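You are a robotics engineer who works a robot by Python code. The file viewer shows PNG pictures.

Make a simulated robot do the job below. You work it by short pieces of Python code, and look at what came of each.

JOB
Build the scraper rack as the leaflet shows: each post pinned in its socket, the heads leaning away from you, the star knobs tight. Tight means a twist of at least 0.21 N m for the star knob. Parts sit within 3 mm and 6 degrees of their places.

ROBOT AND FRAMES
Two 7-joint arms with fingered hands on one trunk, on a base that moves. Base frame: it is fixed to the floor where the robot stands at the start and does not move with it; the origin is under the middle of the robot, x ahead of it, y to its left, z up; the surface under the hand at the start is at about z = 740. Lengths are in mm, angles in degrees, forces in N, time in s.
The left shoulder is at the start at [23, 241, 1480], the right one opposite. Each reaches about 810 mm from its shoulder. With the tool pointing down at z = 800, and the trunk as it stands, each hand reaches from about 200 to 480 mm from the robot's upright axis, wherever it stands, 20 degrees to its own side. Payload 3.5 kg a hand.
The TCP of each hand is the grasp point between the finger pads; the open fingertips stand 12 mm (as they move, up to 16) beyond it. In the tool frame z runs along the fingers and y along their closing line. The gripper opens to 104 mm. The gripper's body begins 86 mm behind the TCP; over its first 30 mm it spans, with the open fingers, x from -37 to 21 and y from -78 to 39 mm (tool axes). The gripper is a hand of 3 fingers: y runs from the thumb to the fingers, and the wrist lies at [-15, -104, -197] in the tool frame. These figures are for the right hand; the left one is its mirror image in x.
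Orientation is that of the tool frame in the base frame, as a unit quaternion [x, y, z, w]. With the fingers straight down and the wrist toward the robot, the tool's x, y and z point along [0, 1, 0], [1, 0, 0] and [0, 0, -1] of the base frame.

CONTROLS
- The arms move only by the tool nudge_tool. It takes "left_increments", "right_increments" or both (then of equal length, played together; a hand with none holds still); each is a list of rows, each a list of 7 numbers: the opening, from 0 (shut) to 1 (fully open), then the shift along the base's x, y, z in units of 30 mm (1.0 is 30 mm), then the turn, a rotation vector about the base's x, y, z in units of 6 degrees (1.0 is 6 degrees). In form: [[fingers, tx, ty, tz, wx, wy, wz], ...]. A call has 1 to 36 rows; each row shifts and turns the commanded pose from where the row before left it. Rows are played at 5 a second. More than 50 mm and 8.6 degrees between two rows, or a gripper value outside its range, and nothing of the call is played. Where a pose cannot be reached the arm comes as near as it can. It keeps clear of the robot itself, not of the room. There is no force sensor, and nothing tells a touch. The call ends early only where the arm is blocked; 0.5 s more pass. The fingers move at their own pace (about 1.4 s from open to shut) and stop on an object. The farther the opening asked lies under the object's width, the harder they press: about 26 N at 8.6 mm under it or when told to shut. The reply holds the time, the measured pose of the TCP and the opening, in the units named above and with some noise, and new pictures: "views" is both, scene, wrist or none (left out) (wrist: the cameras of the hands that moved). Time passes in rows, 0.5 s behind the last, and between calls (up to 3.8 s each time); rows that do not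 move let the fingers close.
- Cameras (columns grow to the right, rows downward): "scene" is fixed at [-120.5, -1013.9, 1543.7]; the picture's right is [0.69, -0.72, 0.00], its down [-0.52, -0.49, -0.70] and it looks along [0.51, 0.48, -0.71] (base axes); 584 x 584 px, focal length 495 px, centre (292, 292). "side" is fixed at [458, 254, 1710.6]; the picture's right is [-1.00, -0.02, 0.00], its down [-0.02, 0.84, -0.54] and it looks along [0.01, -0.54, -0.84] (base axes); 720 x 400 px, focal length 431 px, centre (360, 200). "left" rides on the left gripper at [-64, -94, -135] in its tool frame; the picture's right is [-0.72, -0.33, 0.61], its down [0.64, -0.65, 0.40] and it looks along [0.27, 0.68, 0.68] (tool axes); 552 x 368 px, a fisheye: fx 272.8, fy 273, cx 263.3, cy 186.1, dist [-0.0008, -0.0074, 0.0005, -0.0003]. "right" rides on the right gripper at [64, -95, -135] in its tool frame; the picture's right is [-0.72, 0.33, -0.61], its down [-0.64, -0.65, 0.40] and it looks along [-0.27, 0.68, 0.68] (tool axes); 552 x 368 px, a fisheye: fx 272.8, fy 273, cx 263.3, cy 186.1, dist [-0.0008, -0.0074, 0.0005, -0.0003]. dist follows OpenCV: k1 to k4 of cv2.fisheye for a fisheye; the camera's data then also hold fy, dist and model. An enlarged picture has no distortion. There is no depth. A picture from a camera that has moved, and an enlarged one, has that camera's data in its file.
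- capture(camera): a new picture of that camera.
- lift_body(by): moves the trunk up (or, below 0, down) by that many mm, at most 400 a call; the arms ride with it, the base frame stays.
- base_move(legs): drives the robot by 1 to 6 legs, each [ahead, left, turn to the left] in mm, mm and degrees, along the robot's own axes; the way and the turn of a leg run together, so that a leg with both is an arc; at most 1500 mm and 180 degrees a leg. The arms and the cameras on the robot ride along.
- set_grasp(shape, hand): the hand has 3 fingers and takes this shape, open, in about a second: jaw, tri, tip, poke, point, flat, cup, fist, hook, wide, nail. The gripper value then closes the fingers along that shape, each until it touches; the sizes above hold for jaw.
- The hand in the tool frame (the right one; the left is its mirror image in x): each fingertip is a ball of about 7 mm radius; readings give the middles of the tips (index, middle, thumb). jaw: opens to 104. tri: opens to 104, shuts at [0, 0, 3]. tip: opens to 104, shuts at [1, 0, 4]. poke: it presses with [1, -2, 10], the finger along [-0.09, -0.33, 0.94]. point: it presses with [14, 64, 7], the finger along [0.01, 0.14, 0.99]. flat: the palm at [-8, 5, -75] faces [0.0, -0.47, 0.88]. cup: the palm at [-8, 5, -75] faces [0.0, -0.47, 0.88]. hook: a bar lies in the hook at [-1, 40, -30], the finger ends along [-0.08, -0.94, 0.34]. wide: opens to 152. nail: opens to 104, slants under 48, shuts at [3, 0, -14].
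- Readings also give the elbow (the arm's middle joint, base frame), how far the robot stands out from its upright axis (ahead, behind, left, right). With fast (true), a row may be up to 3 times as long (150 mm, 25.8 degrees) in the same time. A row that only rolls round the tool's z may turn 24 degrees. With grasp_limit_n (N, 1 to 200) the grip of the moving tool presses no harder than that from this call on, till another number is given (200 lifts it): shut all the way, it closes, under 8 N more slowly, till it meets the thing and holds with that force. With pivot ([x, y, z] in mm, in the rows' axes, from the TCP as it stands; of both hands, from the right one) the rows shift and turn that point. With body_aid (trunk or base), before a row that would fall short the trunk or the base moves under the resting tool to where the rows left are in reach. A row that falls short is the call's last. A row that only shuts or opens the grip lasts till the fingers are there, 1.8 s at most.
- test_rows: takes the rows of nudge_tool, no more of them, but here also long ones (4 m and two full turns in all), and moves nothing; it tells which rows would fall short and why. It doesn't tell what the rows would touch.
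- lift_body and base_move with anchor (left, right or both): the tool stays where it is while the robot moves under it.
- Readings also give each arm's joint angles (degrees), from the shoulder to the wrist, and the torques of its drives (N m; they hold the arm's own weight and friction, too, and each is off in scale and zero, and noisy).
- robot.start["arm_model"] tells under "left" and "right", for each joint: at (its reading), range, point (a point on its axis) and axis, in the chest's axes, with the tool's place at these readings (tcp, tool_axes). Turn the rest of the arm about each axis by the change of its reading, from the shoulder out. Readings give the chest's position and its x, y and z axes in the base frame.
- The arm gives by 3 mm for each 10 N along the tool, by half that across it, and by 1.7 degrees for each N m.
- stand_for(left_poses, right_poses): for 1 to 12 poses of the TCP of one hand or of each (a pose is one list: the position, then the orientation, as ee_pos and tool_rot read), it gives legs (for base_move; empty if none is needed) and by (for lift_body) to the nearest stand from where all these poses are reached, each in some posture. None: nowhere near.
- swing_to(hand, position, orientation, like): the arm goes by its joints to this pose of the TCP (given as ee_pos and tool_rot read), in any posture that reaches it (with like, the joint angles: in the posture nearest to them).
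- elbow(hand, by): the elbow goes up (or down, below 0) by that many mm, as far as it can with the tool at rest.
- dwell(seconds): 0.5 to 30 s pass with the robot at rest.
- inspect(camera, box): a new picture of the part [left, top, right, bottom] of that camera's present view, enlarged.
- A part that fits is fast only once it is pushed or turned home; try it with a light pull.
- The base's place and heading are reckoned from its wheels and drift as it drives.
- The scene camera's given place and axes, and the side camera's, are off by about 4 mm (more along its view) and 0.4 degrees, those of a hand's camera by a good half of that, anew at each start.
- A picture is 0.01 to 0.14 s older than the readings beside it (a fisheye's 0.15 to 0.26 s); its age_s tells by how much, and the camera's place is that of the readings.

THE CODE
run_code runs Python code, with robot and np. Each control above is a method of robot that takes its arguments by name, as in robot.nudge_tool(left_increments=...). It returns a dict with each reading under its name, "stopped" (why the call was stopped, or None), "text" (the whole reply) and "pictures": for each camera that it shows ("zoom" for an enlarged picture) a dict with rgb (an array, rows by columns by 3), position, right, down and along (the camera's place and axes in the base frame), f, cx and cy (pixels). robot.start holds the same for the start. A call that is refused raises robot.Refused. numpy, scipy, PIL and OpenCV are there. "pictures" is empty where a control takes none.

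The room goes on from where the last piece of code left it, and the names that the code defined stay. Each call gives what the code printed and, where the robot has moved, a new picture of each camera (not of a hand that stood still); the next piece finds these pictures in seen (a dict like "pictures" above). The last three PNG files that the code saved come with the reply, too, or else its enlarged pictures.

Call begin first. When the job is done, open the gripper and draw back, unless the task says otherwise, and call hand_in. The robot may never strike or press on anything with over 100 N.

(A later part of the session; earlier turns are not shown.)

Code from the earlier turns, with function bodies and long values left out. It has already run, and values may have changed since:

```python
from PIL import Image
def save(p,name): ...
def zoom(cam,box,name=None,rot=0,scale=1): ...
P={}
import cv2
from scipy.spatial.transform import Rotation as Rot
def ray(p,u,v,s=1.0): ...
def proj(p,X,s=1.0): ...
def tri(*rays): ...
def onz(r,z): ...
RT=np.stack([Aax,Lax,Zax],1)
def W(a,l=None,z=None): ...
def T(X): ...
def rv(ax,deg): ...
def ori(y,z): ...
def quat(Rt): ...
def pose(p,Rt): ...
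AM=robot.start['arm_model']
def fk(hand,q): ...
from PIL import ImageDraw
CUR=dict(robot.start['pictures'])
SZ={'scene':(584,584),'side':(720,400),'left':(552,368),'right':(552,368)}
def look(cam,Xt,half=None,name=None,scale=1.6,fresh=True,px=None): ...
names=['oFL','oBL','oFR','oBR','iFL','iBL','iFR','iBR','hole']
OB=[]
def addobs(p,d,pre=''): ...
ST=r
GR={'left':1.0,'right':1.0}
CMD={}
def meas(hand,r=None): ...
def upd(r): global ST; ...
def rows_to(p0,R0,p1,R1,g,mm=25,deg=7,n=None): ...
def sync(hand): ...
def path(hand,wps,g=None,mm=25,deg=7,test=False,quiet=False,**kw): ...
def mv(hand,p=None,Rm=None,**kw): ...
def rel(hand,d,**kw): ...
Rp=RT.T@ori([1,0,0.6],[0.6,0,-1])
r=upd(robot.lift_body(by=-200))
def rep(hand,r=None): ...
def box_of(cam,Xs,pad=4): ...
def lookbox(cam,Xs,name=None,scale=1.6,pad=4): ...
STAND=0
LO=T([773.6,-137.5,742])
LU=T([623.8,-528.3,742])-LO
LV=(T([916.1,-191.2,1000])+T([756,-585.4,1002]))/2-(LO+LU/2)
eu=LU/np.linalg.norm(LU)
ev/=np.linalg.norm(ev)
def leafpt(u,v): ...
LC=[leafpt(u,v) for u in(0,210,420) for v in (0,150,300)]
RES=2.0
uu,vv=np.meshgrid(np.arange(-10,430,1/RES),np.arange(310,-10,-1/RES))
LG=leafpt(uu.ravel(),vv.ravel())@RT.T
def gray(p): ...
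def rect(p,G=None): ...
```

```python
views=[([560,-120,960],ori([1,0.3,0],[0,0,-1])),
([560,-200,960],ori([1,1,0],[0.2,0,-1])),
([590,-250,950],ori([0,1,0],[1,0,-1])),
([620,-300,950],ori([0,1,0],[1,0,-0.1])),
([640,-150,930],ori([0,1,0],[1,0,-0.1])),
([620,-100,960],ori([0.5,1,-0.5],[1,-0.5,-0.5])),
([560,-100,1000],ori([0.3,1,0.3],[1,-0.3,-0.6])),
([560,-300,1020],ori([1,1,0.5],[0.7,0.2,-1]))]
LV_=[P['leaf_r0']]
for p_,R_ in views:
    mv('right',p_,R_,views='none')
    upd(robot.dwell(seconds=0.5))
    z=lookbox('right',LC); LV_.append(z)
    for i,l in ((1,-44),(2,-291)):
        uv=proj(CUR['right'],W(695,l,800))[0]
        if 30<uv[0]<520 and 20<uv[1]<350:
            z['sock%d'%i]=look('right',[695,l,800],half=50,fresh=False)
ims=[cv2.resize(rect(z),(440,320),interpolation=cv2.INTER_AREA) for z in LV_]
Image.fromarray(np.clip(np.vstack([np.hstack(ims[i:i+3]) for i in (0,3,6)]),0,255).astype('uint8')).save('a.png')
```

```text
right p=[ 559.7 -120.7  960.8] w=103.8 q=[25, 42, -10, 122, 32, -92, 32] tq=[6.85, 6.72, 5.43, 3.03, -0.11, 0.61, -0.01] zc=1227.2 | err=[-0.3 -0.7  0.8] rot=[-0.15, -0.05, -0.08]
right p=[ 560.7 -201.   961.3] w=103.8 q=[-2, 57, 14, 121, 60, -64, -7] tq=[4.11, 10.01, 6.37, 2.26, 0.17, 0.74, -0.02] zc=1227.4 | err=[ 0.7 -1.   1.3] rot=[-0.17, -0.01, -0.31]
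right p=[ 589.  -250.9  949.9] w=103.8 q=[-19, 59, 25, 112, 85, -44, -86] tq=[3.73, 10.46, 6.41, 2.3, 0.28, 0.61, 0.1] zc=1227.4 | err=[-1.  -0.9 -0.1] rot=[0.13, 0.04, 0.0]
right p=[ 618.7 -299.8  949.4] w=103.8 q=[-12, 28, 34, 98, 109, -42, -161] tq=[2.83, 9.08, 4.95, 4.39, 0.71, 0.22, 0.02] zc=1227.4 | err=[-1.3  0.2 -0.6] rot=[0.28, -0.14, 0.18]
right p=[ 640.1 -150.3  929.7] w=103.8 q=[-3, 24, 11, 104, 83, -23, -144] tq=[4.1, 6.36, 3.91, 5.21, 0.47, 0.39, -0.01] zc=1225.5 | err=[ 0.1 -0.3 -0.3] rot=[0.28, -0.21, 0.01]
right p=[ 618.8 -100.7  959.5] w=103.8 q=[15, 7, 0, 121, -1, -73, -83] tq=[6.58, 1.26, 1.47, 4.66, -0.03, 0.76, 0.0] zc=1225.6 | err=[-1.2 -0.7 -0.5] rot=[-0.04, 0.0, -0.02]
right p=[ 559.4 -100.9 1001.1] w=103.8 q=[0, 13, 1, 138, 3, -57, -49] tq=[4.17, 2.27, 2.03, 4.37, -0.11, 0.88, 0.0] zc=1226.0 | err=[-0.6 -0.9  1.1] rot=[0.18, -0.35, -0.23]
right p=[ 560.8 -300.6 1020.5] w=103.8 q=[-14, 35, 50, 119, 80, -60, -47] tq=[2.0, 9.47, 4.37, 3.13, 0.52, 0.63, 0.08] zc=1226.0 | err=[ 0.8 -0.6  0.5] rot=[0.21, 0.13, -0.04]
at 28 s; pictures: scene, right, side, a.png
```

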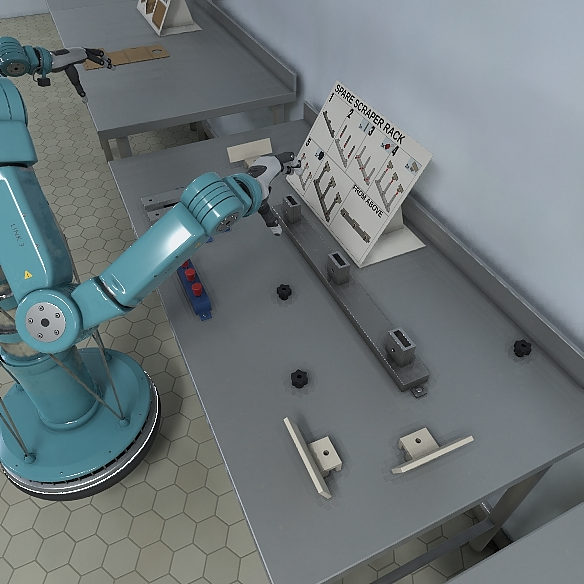

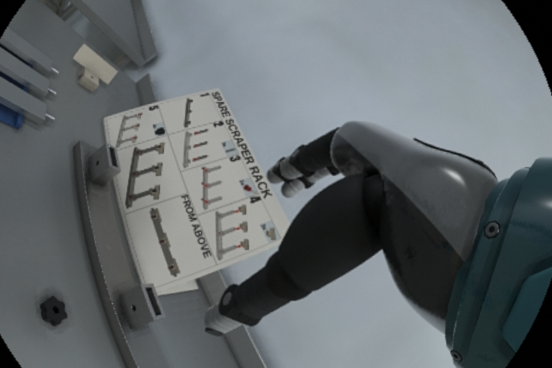

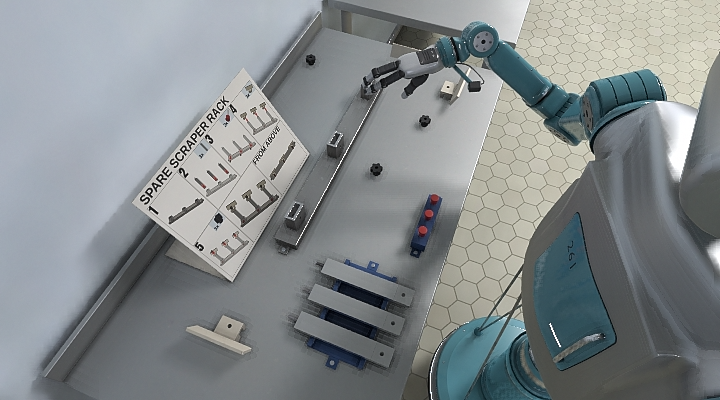

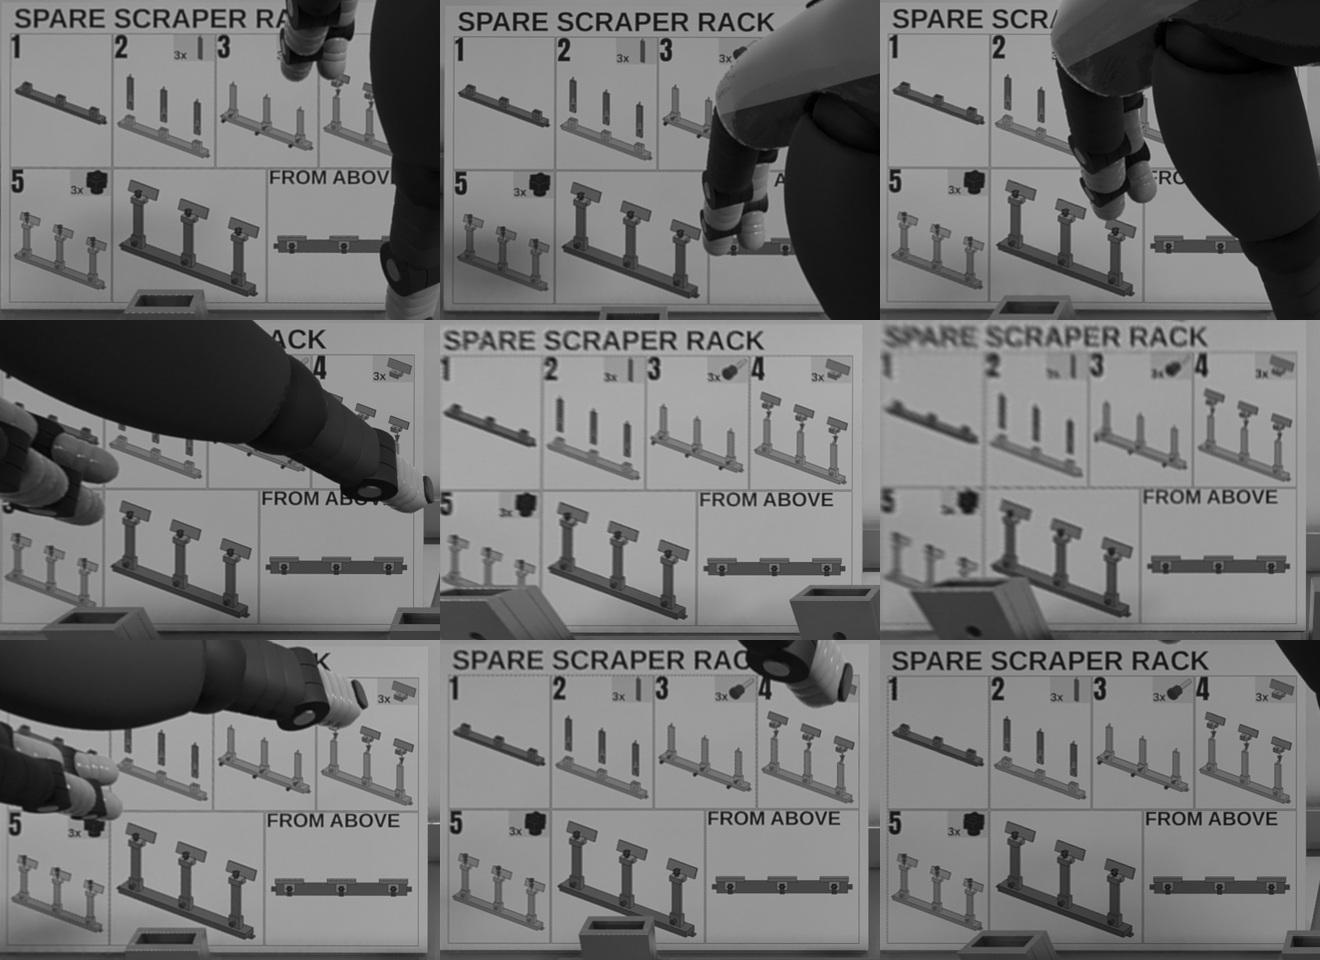

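```python
from scipy.optimize import least_squares
TEM=rect(LV_[8]); TEMb=cv2.GaussianBlur(TEM,(0,0),1.5)
mask=np.zeros(TEM.shape,'uint8'); mask[30:570,40:800]=255
FP=cv2.goodFeaturesToTrack(TEMb,60,0.03,45,mask=mask,blockSize=15).reshape(-1,2).astype(int)
def subpix(m):
    y,x=np.unravel_index(m.argmax(),m.shape)
    if not(0<x<m.shape[1]-1 and 0<y<m.shape[0]-1): return None
    dx=0.5*(m[y,x-1]-m[y,x+1])/(m[y,x-1]-2*m[y,x]+m[y,x+1]); dy=0.5*(m[y-1,x]-m[y+1,x])/(m[y-1,x]-2*m[y,x]+m[y+1,x])
    return x+dx,y+dy,m[y,x]
def leafmatch(p,sr=36,h=24,thr=0.9):
    im=cv2.copyMakeBorder(cv2.GaussianBlur(rect(p),(0,0),1.5),100,100,100,100,cv2.BORDER_CONSTANT); out={}
    for i,(x,y) in enumerate(FP):
        t=TEMb[y-h:y+h+1,x-h:x+h+1]
        m=cv2.matchTemplate(im[y+100-h-sr:y+100+h+sr+1,x+100-h-sr:x+100+h+sr+1],t,cv2.TM_CCOEFF_NORMED)
        s=subpix(m)
        if s and s[2]>thr:
            X=leafpt(-10+(x+s[0]-sr)/RES,310-(y+s[1]-sr)/RES)
            out['L%d'%i]=proj(p,W(X),p['s'])[0]
    return out
for p in [P['leaf_c'],P['leaf_d']]+LV_:
    m=leafmatch(p); print(len(m),end=' '); addobs(p,m)
CAL={c:np.zeros(6) for c in ['scene','side','right','left']}
def corr(p,c=None,extra=None):
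    c=CAL[p['cam']] if c is None else c
    M=np.stack([p['right'],p['down'],p['along']],1); U,_,Vt=np.linalg.svd(M); M=U@Vt
    pos=np.array(p['position'])+M@c[:3]; M=M@Rot.from_rotvec(np.radians(c[3:])).as_matrix()
    if extra is not None:
        pos=pos+extra[:3]; M=Rot.from_rotvec(np.radians(extra[3:])).as_matrix()@M
    q=dict(p); q.update(position=pos,right=M[:,0],down=M[:,1],along=M[:,2]); return q
def BA(cams=('scene','side','right'),sp=0.3,sr_=0.05):
    from collections import defaultdict
    byp=defaultdict(list)
    for p,n,uv in OB: byp[n].append((p,uv))
    pn=[n for n in byp if len({tuple(p['position']) for p,_ in byp[n]})>=2]
    X0=np.array([tri(*[ray(corr(p),*uv,p['s']) for p,uv in byp[n]])[0] for n in pn])
    pics={}
    for p,n,uv in OB:
        if n in pn: pics.setdefault(id(p),(p,[],[])); pics[id(p)][1].append(pn.index(n)); pics[id(p)][2].append(uv)
    hp=sorted({tuple(p['position']) for p,_,_ in pics.values() if p['cam'] in('left','right')})
    nc=len(cams)*6; nh=len(hp)*6
    def f(x,detail=False):
        C=x[:nc].reshape(-1,6);E=x[nc:nc+nh].reshape(-1,6);X=x[nc+nh:].reshape(-1,3);res=[]
        for p,ix,uv in pics.values():
            e=E[hp.index(tuple(p['position']))] if p['cam'] in('left','right') else None
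            q=corr(p,C[cams.index(p['cam'])],e)
            d=(X[ix]-q['position'])@q['along']
            rr=(proj(q,X[ix],p['s'])-np.array(uv))/(p['f']*p['s'])*d[:,None]
            if detail: print(p['cam'],len(ix),round(float(np.sqrt((rr**2).mean())),2),None if e is None else np.round(e,2).tolist())
            res.append(rr.ravel()/0.2)
        for c,cn in zip(C,cams): res.append(c/(np.array([4,4,8,.4,.4,.4]) if cn in('scene','side') else np.array([2.5,2.5,5,.25,.25,.25])))
        res.append((E/np.array([sp]*3+[sr_]*3)).ravel())
        return np.concatenate(res)
    x0=np.concatenate([np.concatenate([CAL[c] for c in cams]),np.zeros(nh),X0.ravel()])
    s=least_squares(f,x0,loss='soft_l1',f_scale=2,max_nfev=40)
    f(s.x,True)
    for i,c in enumerate(cams): CAL[c]=s.x[i*6:i*6+6]; print(c,np.round(CAL[c],2).tolist())
    return dict(zip(pn,s.x[nc+nh:].reshape(-1,3)))
PT=BA()
for n in PT:
    if n[0]!='L': print(n,T(PT[n]),end='; ')
```

```text
60 60 49 41 30 23 59 53 38 58 60 scene 9 0.23 None
scene 9 0.1 None
scene 9 0.05 None
side 9 0.21 None
side 9 0.09 None
side 9 0.05 None
scene 7 0.09 None
side 6 0.1 None
side 1 0.02 None
scene 60 0.12 None
side 60 0.09 None
right 49 0.05 [0.95, -0.03, -0.56, 0.02, 0.02, -0.0]
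right 41 0.1 [0.15, 0.16, 0.44, -0.05, -0.06, 0.07]
right 30 0.06 [-0.07, -0.12, -0.37, -0.05, 0.06, -0.0]
right 23 0.07 [-0.05, 0.07, -0.26, 0.03, 0.07, -0.0]
right 59 0.04 [-0.09, 0.26, 0.78, -0.01, -0.08, -0.0]
right 53 0.09 [0.01, -0.28, -0.23, -0.0, 0.0, -0.03]
right 38 0.05 [-0.41, 0.14, 0.14, -0.04, -0.0, 0.02]
right 58 0.04 [0.1, -0.09, -0.04, 0.04, -0.01, -0.02]
right 60 0.04 [-0.25, -0.12, 0.29, 0.12, -0.04, 0.02]
scene [-1.8, -1.88, 4.28, -0.05, -0.19, -0.13]
side [-4.02, -2.04, 4.21, -0.21, 0.25, -0.05]
right [-1.97, 1.47, 0.59, -0.12, -0.05, 0.04]
s1oFL [677.  -16.6 816. ]; s1oBL [704.3 -16.1 816.2]; s1oFR [677.4 -68.  815.7]; s1oBR [704.5 -67.9 816. ]; s1iFL [683.8 -21.7 816.1]; s1iBL [697.8 -21.5 816.2]; s1iFR [684.  -62.8 816. ]; s1iBR [697.8 -62.8 816.1]; s1hole [676.8 -42.3 788.7]; s2oFL [ 678.3 -262.1  815.6]; s2oBL [ 705.8 -261.8  815.5]; s2oFR [ 678.7 -313.2  815.5]; s2oBR [ 706.  -313.4  815.4]; s2iFL [ 685.2 -267.   815.8]; s2iBL [ 699.  -266.9  815.6]; s2iFR [ 685.4 -308.   815.7]; s2iBR [ 699.3 -308.1  815.6]; s2hole [ 678.2 -287.7  788.4]; s3oFL [ 680.  -507.6  814.7]; s3oBL [ 707.2 -507.2  815.1]; s3oFR [ 680.4 -559.   814.6]; s3oBR [ 707.6 -558.9  814.7]; s3iFL [ 686.8 -512.6  815.1]; s3iBL [ 700.6 -512.4  815.1]; s3iFR [ 687.2 -553.9  814.8]; s3iBR [ 700.8 -553.8  814.9]; s3hole [ 679.8 -533.3  787.6]; pAhole [377.5  39.7 768.6]; pBhole [377.1 109.4 768.4]; pAbr [355.9  19.8 768.1]; pAbl [355.7  59.1 768.3]; pBbr [355.4  89.6 768.2]; pBbl [355.4 129.  767.9]; pboltR [470.8 -11.4 746.4];
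at 28 s; pictures: none, as the robot has not moved
```

```python
from scipy.ndimage import map_coordinates,gaussian_filter
# world = bench frame of the calibrated map; OFF maps the robot's reckoned frame into it (identity until the base drives)
OFFS={0:(np.eye(3),np.zeros(3))}
def cam(p,extra=None):
    q=corr(p); 
    M=RT.T@np.stack([q['right'],q['down'],q['along']],1); pos=T(q['position'])
    if p['cam'] in('left','right'):
        Ro,to=OFFS[p.get('stand',0)]; M=Ro@M; pos=Ro@pos+to
    q.update(position=pos,right=M[:,0],down=M[:,1],along=M[:,2]); return q
def bray(p,u,v): return ray(cam(p),u,v,p['s'])
def boxedges(lo,hi):
    E=[];lo=np.array(lo,float);hi=np.array(hi,float)
    for a in range(3):
        b,c=[i for i in range(3) if i!=a]
        for sb in(0,1):
            for sc_ in(0,1):
                p0=lo.copy();p0[b]=(lo,hi)[sb][b];p0[c]=(lo,hi)[sc_][c];p1=p0.copy();p1[a]=hi[a]
                E.append((p0,p1,[np.eye(3)[b]*(2*sb-1),np.eye(3)[c]*(2*sc_-1)]))
    return E
def polyedges(pts,n,closed=True):
    pts=[np.array(x,float) for x in pts]; k=len(pts)
    return [(pts[i],pts[(i+1)%k],[np.array(n,float)]) for i in range(k if closed else k-1)]
def circ(c,n,r,k=12):
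    n=np.array(n,float);a=np.cross(n,[0.3,0.5,0.81]);a/=np.linalg.norm(a);b=np.cross(n,a); r=r*(1+(1/np.cos(np.pi/k)-1)*0.66)
    return polyedges([np.array(c)+r*(a*np.cos(t)+b*np.sin(t)) for t in np.arange(k)*2*np.pi/k],n)
def pieces(model,q,t,Rm,ln=8):
    out=[]; c=Rm.T@(q['position']-t)
    for p0,p1,ns in model:
        d=c-(p0+p1)/2; d=d/np.linalg.norm(d)
        if not any(n@d>0.05 for n in ns): continue
        k=max(1,int(round(np.linalg.norm(p1-p0)/ln)))
        for i in range(k): out.append((p0+(p1-p0)*(i+.1)/k,p0+(p1-p0)*(i+.9)/k))
    return np.array(out)
def prof(p,q,pc,t,Rm,rad):
    if 'g' not in p: p['g']=gaussian_filter(np.log(np.asarray(p['rgb']).astype(float)+12),(1,1,0))
    a=proj(q,pc[:,0]@Rm.T+t);b=proj(q,pc[:,1]@Rm.T+t); d=b-a; n=np.stack([-d[:,1],d[:,0]],1)/np.linalg.norm(d,axis=1)[:,None]
    ppm=p['f']/((t-q['position'])@q['along']); R_=max(3,int(rad*ppm*2)); o=np.arange(-R_-1,R_+2)*0.5
    s=np.linspace(0,1,9)
    xy=a[:,None,None]+d[:,None,None]*s[None,:,None,None]+n[:,None,None]*o[None,None,:,None]
    H,Wd=p['g'].shape[:2]; ok=((xy[...,0]>1)&(xy[...,0]<Wd-2)&(xy[...,1]>1)&(xy[...,1]<H-2)).all((1,2))
    v=np.stack([map_coordinates(p['g'][...,c],[xy[...,1],xy[...,0]],order=1,mode='nearest').mean(1) for c in range(3)],-1)
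    g=np.linalg.norm(v[:,2:]-v[:,:-2],axis=-1)/np.sqrt(3)
    return g,o[1:-1],(a+b)/2,n,ok,ppm
def fit(model,pics,t,Rm,sig=(5,5,5,3,3,3),rads=(2.5,1.5,1.0,0.7),gmin=0.006,ln=8,verbose=True,piv=None):
    t=np.array(t,float);t0=t.copy();R0=Rm.copy(); qs=[cam(p) for p in pics]; x=np.zeros(6); sig=np.array(sig,float)
    piv=np.zeros(3) if piv is None else np.array(piv,float)
    def pose_(x):
        R_=Rot.from_rotvec(np.radians(x[3:])).as_matrix()@R0
        return t0+R0@piv+x[:3]-R_@piv,R_
    for rad in rads:
        t,Rm=pose_(x); D=[]
        for p,q in zip(pics,qs):
            pc=pieces(model,q,t,Rm,ln); g,o,m,n,ok,ppm=prof(p,q,pc,t,Rm,rad)
            gw=g*np.exp(-0.5*(o/(o[-1]*0.9))**2); j=gw.argmax(1); I=np.arange(len(j))
            ok&=(g[I,j]>gmin)&(j>0)&(j<len(o)-1)&(g[I,j]>=g[I,np.clip(j-1,0,None)]*0.97)&(g[I,j]>=g[I,np.clip(j+1,0,len(o)-1)]*0.97)
            jj=np.clip(j,1,len(o)-2); den=g[I,jj-1]-2*g[I,jj]+g[I,jj+1]; off=o[jj]+np.clip(0.25*(g[I,jj-1]-g[I,jj+1])/np.where(den<0,den,-1),-.5,.5)
            D.append((q,pc.mean(1)[ok],(m+n*off[:,None])[ok],n[ok],ppm,len(ok)))
        def f(x,split=False):
            t,Rm=pose_(x); r=[((proj(q,X@Rm.T+t)-uv)*n).sum(1)/ppm if len(X) else np.zeros(0) for q,X,uv,n,ppm,_ in D]
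            if split: return r
            r=np.concatenate(r)/0.2; s_=max(1,rad*1.5)
            return np.concatenate([np.sign(r)*s_*np.sqrt(np.log1p((r/s_)**2)),x/sig])
        x=least_squares(f,x).x
    t,Rm=pose_(x)
    if verbose: print('fit t',np.round(t,2).tolist(),'rot',np.round(Rot.from_matrix(Rm).as_rotvec()*180/np.pi,2).tolist(),'shift',np.round(x,2).tolist(),[(p['cam'],int((abs(r)<0.3).sum()),d[5],round(float(np.median(abs(r))),2) if len(r) else None) for p,r,d in zip(pics,f(x,True),D)])
    return t,Rm
def coarse(model,p,t,Rm,rng=5,step=0.5):
    q=cam(p); t=np.array(t,float); d=t-q['position'];d/=np.linalg.norm(d);e1=np.cross(d,[0,0,1.]);e1/=np.linalg.norm(e1);e2=np.cross(d,e1)
    pc=pieces(model,q,t,Rm); g,o,m,n,ok,ppm=prof(p,q,pc,t,Rm,rng*1.8); g=np.minimum(g,0.03)[ok]; X=pc.mean(1)[ok]@Rm.T+t; best=(-1,None); m=proj(q,X)
    for a in np.arange(-rng,rng+.01,step):
        for b in np.arange(-rng,rng+.01,step):
            off=((proj(q,X+a*e1+b*e2)-m)*n[ok]).sum(1); j=np.clip(np.round((off-o[0])*2).astype(int),0,len(o)-1)
            s=g[np.arange(len(j)),j].sum()
            if s>best[0]: best=(s,a*e1+b*e2)
    return t+best[1]
def draw(p,items=(),size=None,gain=1.0):
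    s=p['s'] if size is None else size/p['rgb'].shape[1]
    im=Image.fromarray(np.clip(np.asarray(p['rgb'])*gain,0,255).astype('uint8')); im=im.resize((int(round(im.width*s)),int(round(im.height*s))),Image.LANCZOS)
    dr=ImageDraw.Draw(im); q=cam(p)
    for k,(model,t,Rm) in enumerate(items):
        for a,b in pieces(model,q,np.array(t,float),Rm,4):
            uv=proj(q,np.array([a*.75+b*.25,a*.25+b*.75])@Rm.T+t,s); dr.line([tuple(uv[0]),tuple(uv[1])],fill=[(0,255,0),(255,255,0),(255,0,255),(0,255,255)][k%4],width=1)
    return im
def sheet(ims,name='a.png',cols=3):
    w=max(i.width for i in ims);h=max(i.height for i in ims); cols=min(cols,len(ims)); o=Image.new('RGB',(w*cols,h*((len(ims)+cols-1)//cols)))
    for k,i in enumerate(ims): o.paste(i,(k%cols*w,k//cols*h))
    o.save(name)
I3=np.eye(3)
ho,wo,hi_,wi=13.65,25.65,6.9,20.6
SOCK=[e for e in boxedges([-ho,-wo,-50],[ho,wo,0]) if max(e[0][2],e[1][2])>-1]+polyedges([(-hi_,-wi,0),(hi_,-wi,0),(hi_,wi,0),(-hi_,wi,0)],(0,0,1))+circ((-ho,0,-27.4),(-1,0,0),4.7)
SK={i:np.mean([T(PT['s%d%s'%(i,n)]) for n in names[4:8]],0) for i in(1,2,3)}; print(SK)
RS=rv([0,0,1],0.35)
ims=[]
for z in LV_[1:]:
    for i in(1,2):
        if 'sock%d'%i in z:
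            p=z['sock%d'%i]; t,_=fit(SOCK,[p],SK[i],RS,sig=(2,2,2,.01,.01,.01)); p['fit']=t; ims.append(draw(p,[(SOCK,t,RS)],size=330,gain=1.5))
sheet(ims,cols=4)
```

```text
{1: array([690.8, -42.2, 816.1]), 2: array([ 692.2, -287.5,  815.7]), 3: array([ 693.9, -533.2,  815. ])}
fit t [688.13, -42.97, 818.46] rot [0.0, -0.0, 0.35] shift [-2.71, -0.76, 2.34, 0.0, -0.0, -0.0] [('right', 47, 56, 0.07)]
fit t [689.26, -285.9, 817.95] rot [-0.0, -0.0, 0.35] shift [-2.98, 1.61, 2.29, -0.0, -0.0, 0.0] [('right', 37, 62, 0.07)]
fit t [689.64, -42.66, 818.85] rot [0.0, -0.0, 0.35] shift [-1.2, -0.45, 2.73, 0.0, -0.0, 0.0] [('right', 49, 62, 0.11)]
fit t [693.3, -287.59, 816.07] rot [0.0, -0.0, 0.35] shift [1.06, -0.08, 0.41, 0.0, -0.0, 0.0] [('right', 26, 62, 0.07)]
fit t [690.4, -43.32, 818.13] rot [-0.0, -0.0, 0.35] shift [-0.44, -1.1, 2.01, -0.0, -0.0, 0.0] [('right', 50, 62, 0.11)]
fit t [690.98, -287.64, 817.97] rot [-0.0, -0.0, 0.35] shift [-1.27, -0.13, 2.31, -0.0, -0.0, 0.0] [('right', 50, 62, 0.14)]
fit t [690.27, -43.57, 815.89] rot [0.0, -0.0, 0.35] shift [-0.57, -1.36, -0.23, 0.0, -0.0, 0.0] [('right', 49, 62, 0.1)]
fit t [691.42, -288.1, 815.62] rot [0.0, 0.0, 0.35] shift [-0.82, -0.58, -0.04, 0.0, 0.0, -0.0] [('right', 38, 62, 0.08)]
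fit t [689.99, -42.6, 817.62] rot [0.0, -0.0, 0.35] shift [-0.86, -0.39, 1.49, 0.0, -0.0, 0.0] [('right', 44, 62, 0.13)]
fit t [690.12, -42.5, 817.67] rot [0.0, -0.0, 0.35] shift [-0.72, -0.29, 1.55, 0.0, -0.0, -0.0] [('right', 49, 62, 0.12)]
fit t [692.17, -286.41, 816.53] rot [0.0, -0.0, 0.35] shift [-0.07, 1.1, 0.86, 0.0, -0.0, -0.0] [('right', 37, 62, 0.15)]
fit t [689.15, -42.5, 817.53] rot [-0.0, -0.0, 0.35] shift [-1.69, -0.29, 1.41, -0.0, -0.0, -0.0] [('right', 44, 62, 0.13)]
fit t [689.95, -44.11, 816.88] rot [-0.0, -0.0, 0.35] shift [-0.89, -1.89, 0.76, -0.0, -0.0, 0.0] [('right', 45, 62, 0.12)]
fit t [690.17, -288.28, 817.73] rot [-0.0, -0.0, 0.35] shift [-2.08, -0.76, 2.07, -0.0, -0.0, 0.0] [('right', 48, 56, 0.12)]
at 28 s; pictures: a.png
```

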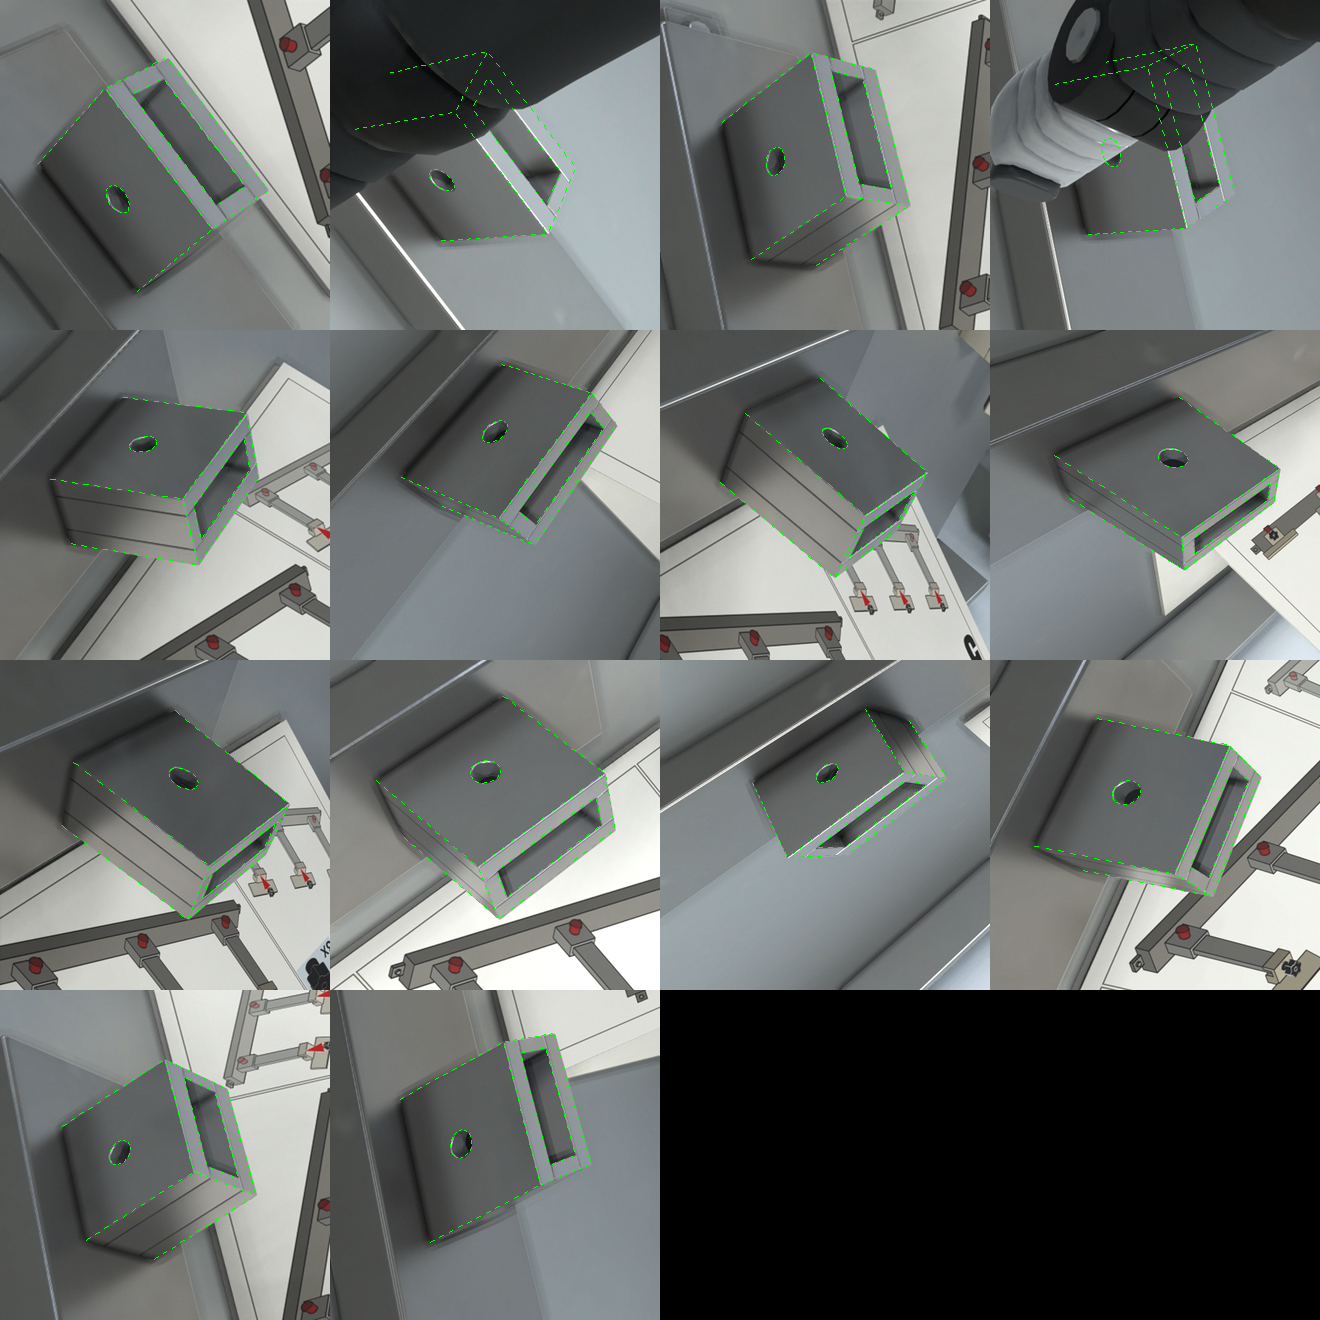

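```python
ho,wo,hi_,wi=13.85,25.85,6.85,20.8
SOCK=[e for e in boxedges([-ho,-wo,-50],[ho,wo,0]) if max(e[0][2],e[1][2])>-1]+polyedges([(-hi_,-wi,0),(hi_,-wi,0),(hi_,wi,0),(-hi_,wi,0)],(0,0,1))+circ((-ho,0,-27.5),(-1,0,0),4.7)
def addfit(p,i):
    t,_=fit(SOCK,[p],SK[i],RS,sig=(2,2,2,.01,.01,.01),verbose=False); print(p['cam'],i,t-SK[i],end=';')
    for k,o in enumerate([(0,0,0),(-ho,0,-27.5),(0,0,-14)]):
        OB.append((p,'S%d_%d'%(i,k),proj(cam(p),t+RS@np.array(o),p['s'])[0]))
OB[:]=[o for o in OB if o[1][0]!='s']
for k,z in enumerate(LV_[1:]):
    for i in(1,2):
        if 'sock%d'%i in z and not(k<2 and i==2): addfit(z['sock%d'%i],i)
for i in(1,2,3): addfit(P['c%d'%i],i); addfit(P['d%d'%i],i)
PT=BA()
for n in PT:
    if n[0]!='L': print(n,T(PT[n]),end='; ')
SK={i:T(PT['S%d_0'%i]) for i in(1,2,3)}
print()
Rg=ori([0,1,0],[0,0,-1])
path('right',[([520,-150,960],ori([0.5,1,0],[0.3,0,-1])),([467,40,880],Rg)],test=True)
```

```text
right 1 [-1.  -0.5  0.4];right 1 [0.6 0.7 1. ];right 1 [1.6 1.5 0.4];right 2 [0.5 0.3 1. ];right 1 [ 1.1  1.3 -1. ];right 2 [ 0.8  0.3 -0.8];right 1 [0.6 1.  1. ];right 1 [0.8 0.4 0.4];right 2 [ 1.9 -0.1 -0.6];right 1 [0.7 0.4 0.1];right 1 [ 1.3  0.2 -1.1];right 2 [-0.1 -0.5  0.5];scene 1 [0.1 0.  0.1];side 1 [ 0.2 -0.4 -1. ];scene 2 [-0.2 -0.3  0.4];side 2 [ 0.2 -0.6 -0.7];scene 3 [-0.3 -0.1  0.2];side 3 [ 0.3 -0.5 -0.5];scene 7 0.08 None
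side 6 0.09 None
side 1 0.05 None
scene 60 0.09 None
side 60 0.1 None
right 49 0.05 [0.92, -0.02, -0.67, 0.03, 0.02, -0.01]
right 41 0.09 [0.13, 0.16, 0.45, -0.03, -0.05, 0.05]
right 30 0.06 [-0.06, -0.13, -0.4, -0.03, 0.07, -0.01]
right 23 0.07 [-0.01, 0.03, -0.3, 0.02, 0.07, 0.01]
right 59 0.05 [-0.19, 0.22, 0.9, -0.02, -0.07, 0.01]
right 53 0.09 [-0.0, -0.26, -0.28, -0.02, -0.02, -0.03]
right 38 0.05 [-0.5, 0.18, 0.13, -0.05, -0.02, 0.02]
right 58 0.05 [0.23, -0.13, -0.0, 0.04, -0.0, -0.02]
right 60 0.04 [-0.25, -0.04, 0.38, 0.13, -0.02, 0.01]
right 3 0.07 [0.13, 0.16, 0.45, -0.03, -0.05, 0.05]
right 3 0.02 [-0.06, -0.13, -0.4, -0.03, 0.07, -0.01]
right 3 0.11 [-0.01, 0.03, -0.3, 0.02, 0.07, 0.01]
right 3 0.05 [-0.01, 0.03, -0.3, 0.02, 0.07, 0.01]
right 3 0.04 [-0.19, 0.22, 0.9, -0.02, -0.07, 0.01]
right 3 0.09 [-0.19, 0.22, 0.9, -0.02, -0.07, 0.01]
right 3 0.21 [-0.0, -0.26, -0.28, -0.02, -0.02, -0.03]
right 3 0.09 [-0.5, 0.18, 0.13, -0.05, -0.02, 0.02]
right 3 0.2 [-0.5, 0.18, 0.13, -0.05, -0.02, 0.02]
right 3 0.05 [0.23, -0.13, -0.0, 0.04, -0.0, -0.02]
right 3 0.11 [-0.25, -0.04, 0.38, 0.13, -0.02, 0.01]
right 3 0.13 [-0.25, -0.04, 0.38, 0.13, -0.02, 0.01]
scene 3 0.19 None
side 3 0.34 None
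scene 3 0.07 None
side 3 0.2 None
scene 3 0.06 None
side 3 0.06 None
scene [-0.08, -2.75, 5.51, -0.07, -0.27, -0.12]
side [-2.42, -1.24, 4.94, -0.18, 0.16, -0.01]
right [-2.04, 0.91, 0.53, -0.17, -0.05, 0.03]
pAhole [377.8  40.  768.7]; pBhole [377.3 109.7 768.6]; pAbr [356.2  20.2 768.3]; pAbl [356.   59.4 768.5]; pBbr [355.7  89.8 768.5]; pBbl [355.6 129.2 768.1]; pboltR [471.  -11.1 746.5]; S1_0 [690.9 -41.9 816.6]; S1_1 [677.  -42.  789.2]; S1_2 [690.9 -42.  802.6]; S2_0 [ 692.5 -287.   815.8]; S2_1 [ 678.6 -287.1  788.3]; S2_2 [ 692.5 -287.   801.8]; S3_0 [ 694.1 -532.6  815. ]; S3_1 [ 680.3 -532.6  787.5]; S3_2 [ 694.1 -532.6  801. ]; 
16 every row is in reach
right fingertips at the last pose, as now bent (base frame): [[465.0, -78.0, 877.0], [481.0, -83.0, 876.0], [427.0, -189.0, 878.0]]
at 28 s; pictures: scene, side
```

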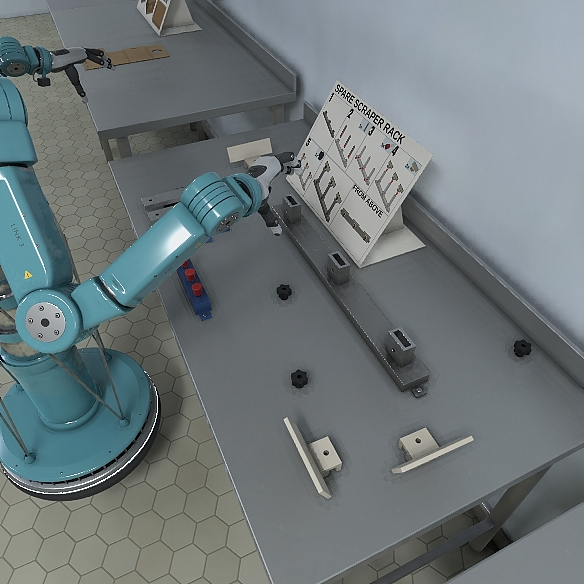

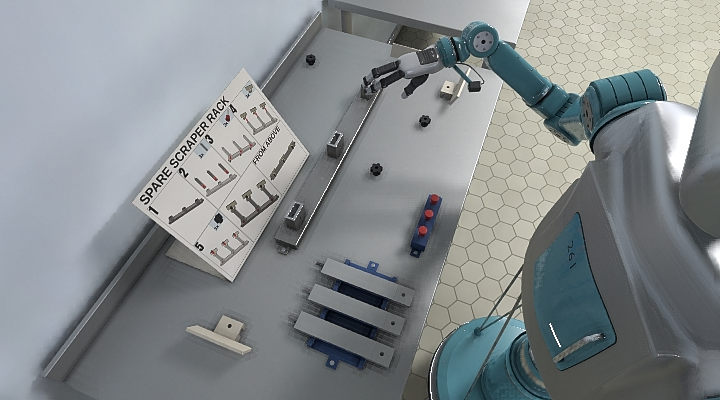

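```python
def chest(r=None):
    r=r or ST; return T(r['chest position']), RT.T@np.array(r['chest axes']).T
def ik(hand,p,Rm,q0=None,ch=None,w=0.002):
    cp,cR=ch or chest(); rg=np.array(AM[hand]['range']); q0=np.array(ST[hand+'_joint angles'] if q0 is None else q0,float)
    mid=rg.mean(1);hr=(rg[:,1]-rg[:,0])/2
    def f(q):
        t,R_,_,_=fk(hand,q)
        return np.concatenate([cp+cR@t-p,Rot.from_matrix(cR@R_@Rm.T).as_rotvec()*300,3*((q-mid)/hr)**3,w*(q-q0)])
    s=least_squares(f,np.clip(q0,rg[:,0]+1,rg[:,1]-1),bounds=(rg[:,0],rg[:,1]))
    return s.x,np.linalg.norm(s.fun[:6])
def chest_at(a,l,hd=0,z=1227,fw=38.6,bow=6.35):
    Rz=rv([0,0,1],hd); return np.array([a,l,z])+Rz@np.array([fw,0,0]),Rz@rv([0,1,0],bow)
TI=12
Rg=rv([0,1,0],TI)@ori([0,1,0],[0,0,-1]); Ri=rv([0,1,0],-90)@Rg
print(Rg[:,2]*100,Ri[:,2]*100)
for nm,p_,R_ in [('A',[467,40,767],Rg),('C',[467,180,767],Rg),('s1',[691,-42,880],Ri),('s1up',[691,-42,940],Ri),('s2',[692,-287,880],Ri),('s2up',[692,-287,940],Ri),('s3',[694,-533,880],Ri)]:
    q,e=ik('right',np.array(p_),R_); print(nm,np.round(q),round(e,1))
path('right',[([520,-150,960],ori([0.5,1,0],[0.3,0,-1])),([467,40,870],Rg)],g=0.54)
upd(robot.dwell(seconds=0.5)); print(ST['right_fingertips'])
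a=lookbox('right',[[350,10,768],[350,70,768],[600,10,768],[600,70,768],[350,200,768],[600,200,768]],'a.png')
P['posts_r']=a
P['posts_c']=lookbox('scene',[[350,10,768],[600,10,768],[350,200,768],[600,200,768],[467,40,900]],'b.png')
```

```text
[-20.8   0.  -97.8] [ 97.8   0.  -20.8]
A [ 42.  34. -55.  79.  82. -58. -42.] 0.0
C [ 54.  11. -64.  56.  81. -54. -39.] 0.0
s1 [ 20.  34. -27.  87.   0.  -6. -46.] 0.0
s1up [ 23.  40. -27.  97.   7. -16. -47.] 0.0
s2 [ 10.  66. -33.  74.  30.  28. -48.] 0.0
s2up [  9.  78. -34.  86.  46.  25. -55.] 0.0
s3 [  20.   45.   53.   39.   90.  -76. -172.] 61.7
right p=[466.4  39.1 868.9] w=55.5 q=[35, 26, -28, 94, 68, -85, -33] tq=[9.12, 3.18, 4.91, 4.05, 0.53, 0.44, 0.05] zc=1227.4 | err=[-0.6 -0.9 -1.1] rot=[-0.31, 0.21, 0.1]
[[6.1, 35.2, 4.8], [-10.8, 34.7, 4.6], [-0.3, -35.6, 3.4]]
at 33 s; pictures: scene, right, side, a.png, b.png
```

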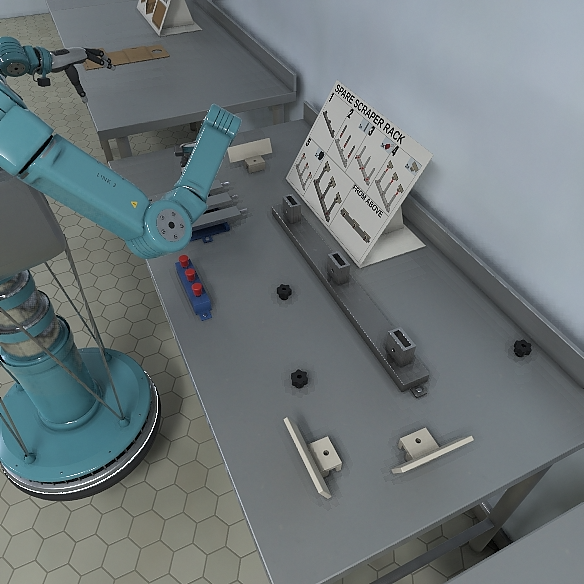

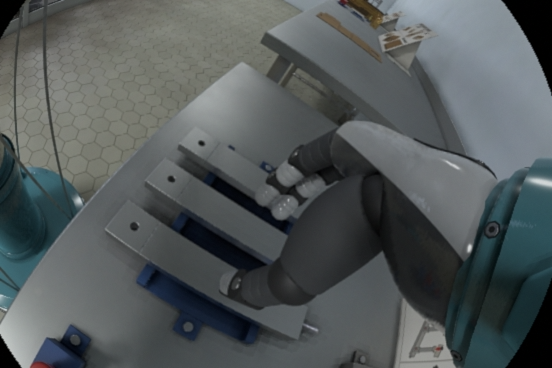

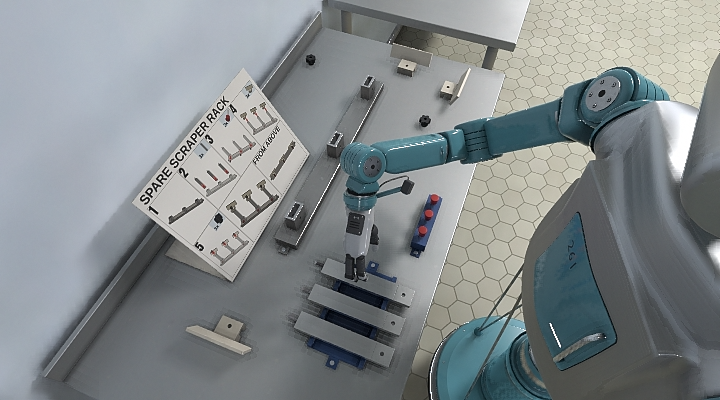

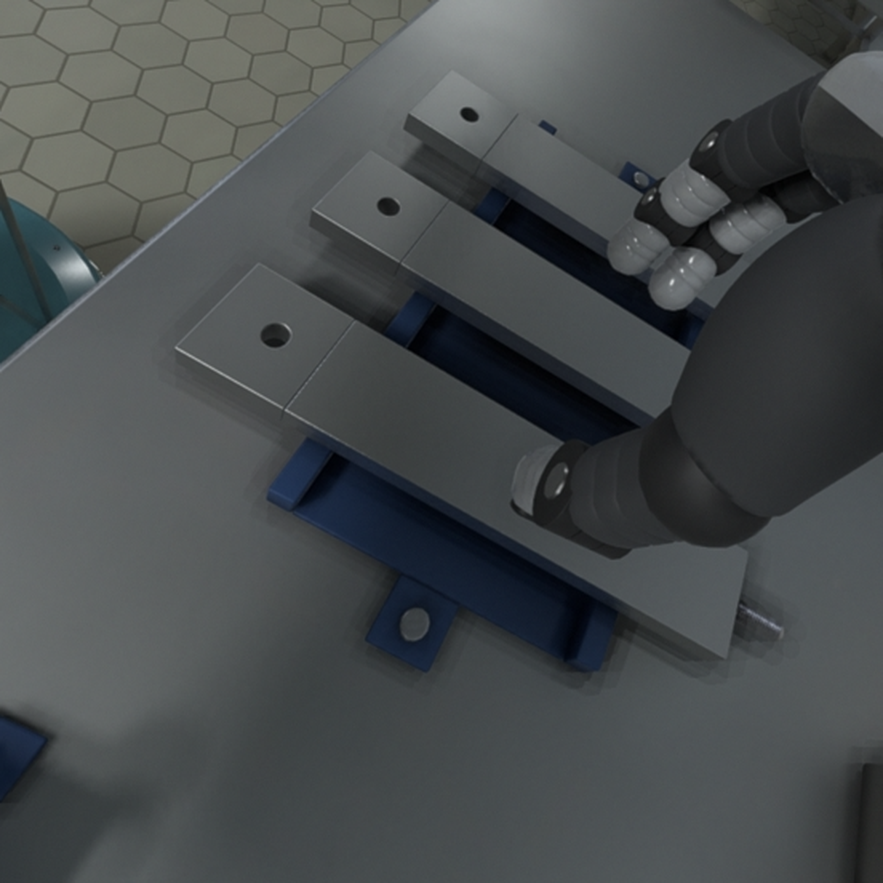

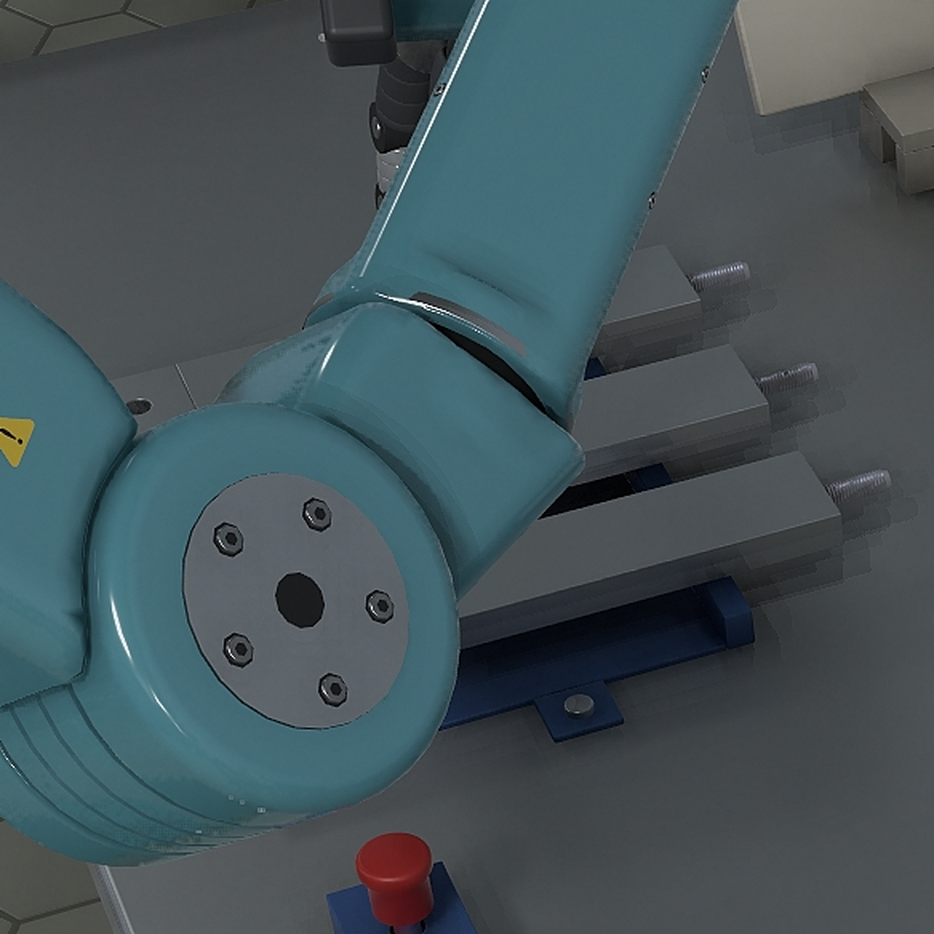

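```python
print(tri(bray(P['posts_c'],836,518),bray(P['dp2'],809,143),bray(P['posts_r'],727,657)))
print(tri(bray(P['posts_c'],800,451),bray(P['dp2'],722,316),bray(P['posts_r'],748,551)))
print('stud tip',tri(bray(P['posts_c'],889,479),bray(P['dp2'],651,200),bray(P['posts_r'],783,633)))
print('A br',tri(bray(P['cp'],259,727),bray(P['dp'],940,179),bray(P['posts_r'],176,348)))
print('A bl',tri(bray(P['cp'],221,639),bray(P['dp'],874,367),bray(P['posts_r'],260,264)))
print('hole',tri(bray(P['cp'],322,659),bray(P['dp'],796,229),bray(P['posts_r'],275,335)))
def postmodel(Lp=220,h=6,w=20):
    return boxedges([-h,-w,0],[h,w,Lp])+circ((-h,0,22),(-1,0,0),4.6)
RLY=rv([0,1,0],90)
for Lp,h,w in[(220,6,20),(219,6,19.7),(218,6,19.8)]:
    POST=postmodel(Lp,h,w)
    t,Rm=fit(POST,[P['posts_r'],P['cp'],P['dp'],P['dp2'],P['posts_c']],[356,40,762.5],RLY,sig=(2,2,2,.5,.5,1))
sheet([draw(P[k],[(POST,t,Rm)],size=660,gain=1.4) for k in ['posts_r','cp','dp','dp2']],cols=2)
```

```text
(array([574.3,  21.4, 767.5]), array([1.1, 0.5, 0.8]))
(array([574.9,  60.9, 767.4]), array([0.4, 0.1, 0.5]))
stud tip (array([600. ,  41.7, 761.5]), array([0.3, 0.1, 0.4]))
A br (array([356.6,  20.3, 768. ]), array([0.3, 0.5, 0.7]))
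A bl (array([356.4,  59.4, 768.1]), array([0.4, 0.6, 0.9]))
hole (array([377.9,  39.9, 768.6]), array([0.3, 0. , 0.3]))
fit t [355.77, 39.75, 762.25] rot [0.0, 90.13, 0.6] shift [-0.23, -0.25, -0.25, 0.38, 0.13, 0.38] [('right', 65, 110, 0.09), ('scene', 73, 117, 0.04), ('side', 61, 110, 0.08), ('side', 54, 110, 0.04), ('scene', 44, 117, 0.1)]
fit t [356.02, 39.93, 762.01] rot [0.41, 90.11, 1.05] shift [0.02, -0.07, -0.49, 0.93, 0.11, 0.41] [('right', 31, 107, 0.3), ('scene', 66, 114, 0.14), ('side', 40, 107, 0.09), ('side', 41, 107, 0.03), ('scene', 40, 114, 0.14)]
fit t [355.92, 39.79, 762.09] rot [0.18, 90.11, 0.81] shift [-0.08, -0.21, -0.41, 0.63, 0.11, 0.4] [('right', 44, 107, 0.27), ('scene', 68, 114, 0.1), ('side', 56, 107, 0.16), ('side', 51, 107, 0.09), ('scene', 38, 114, 0.11)]
at 33 s; pictures: a.png
```

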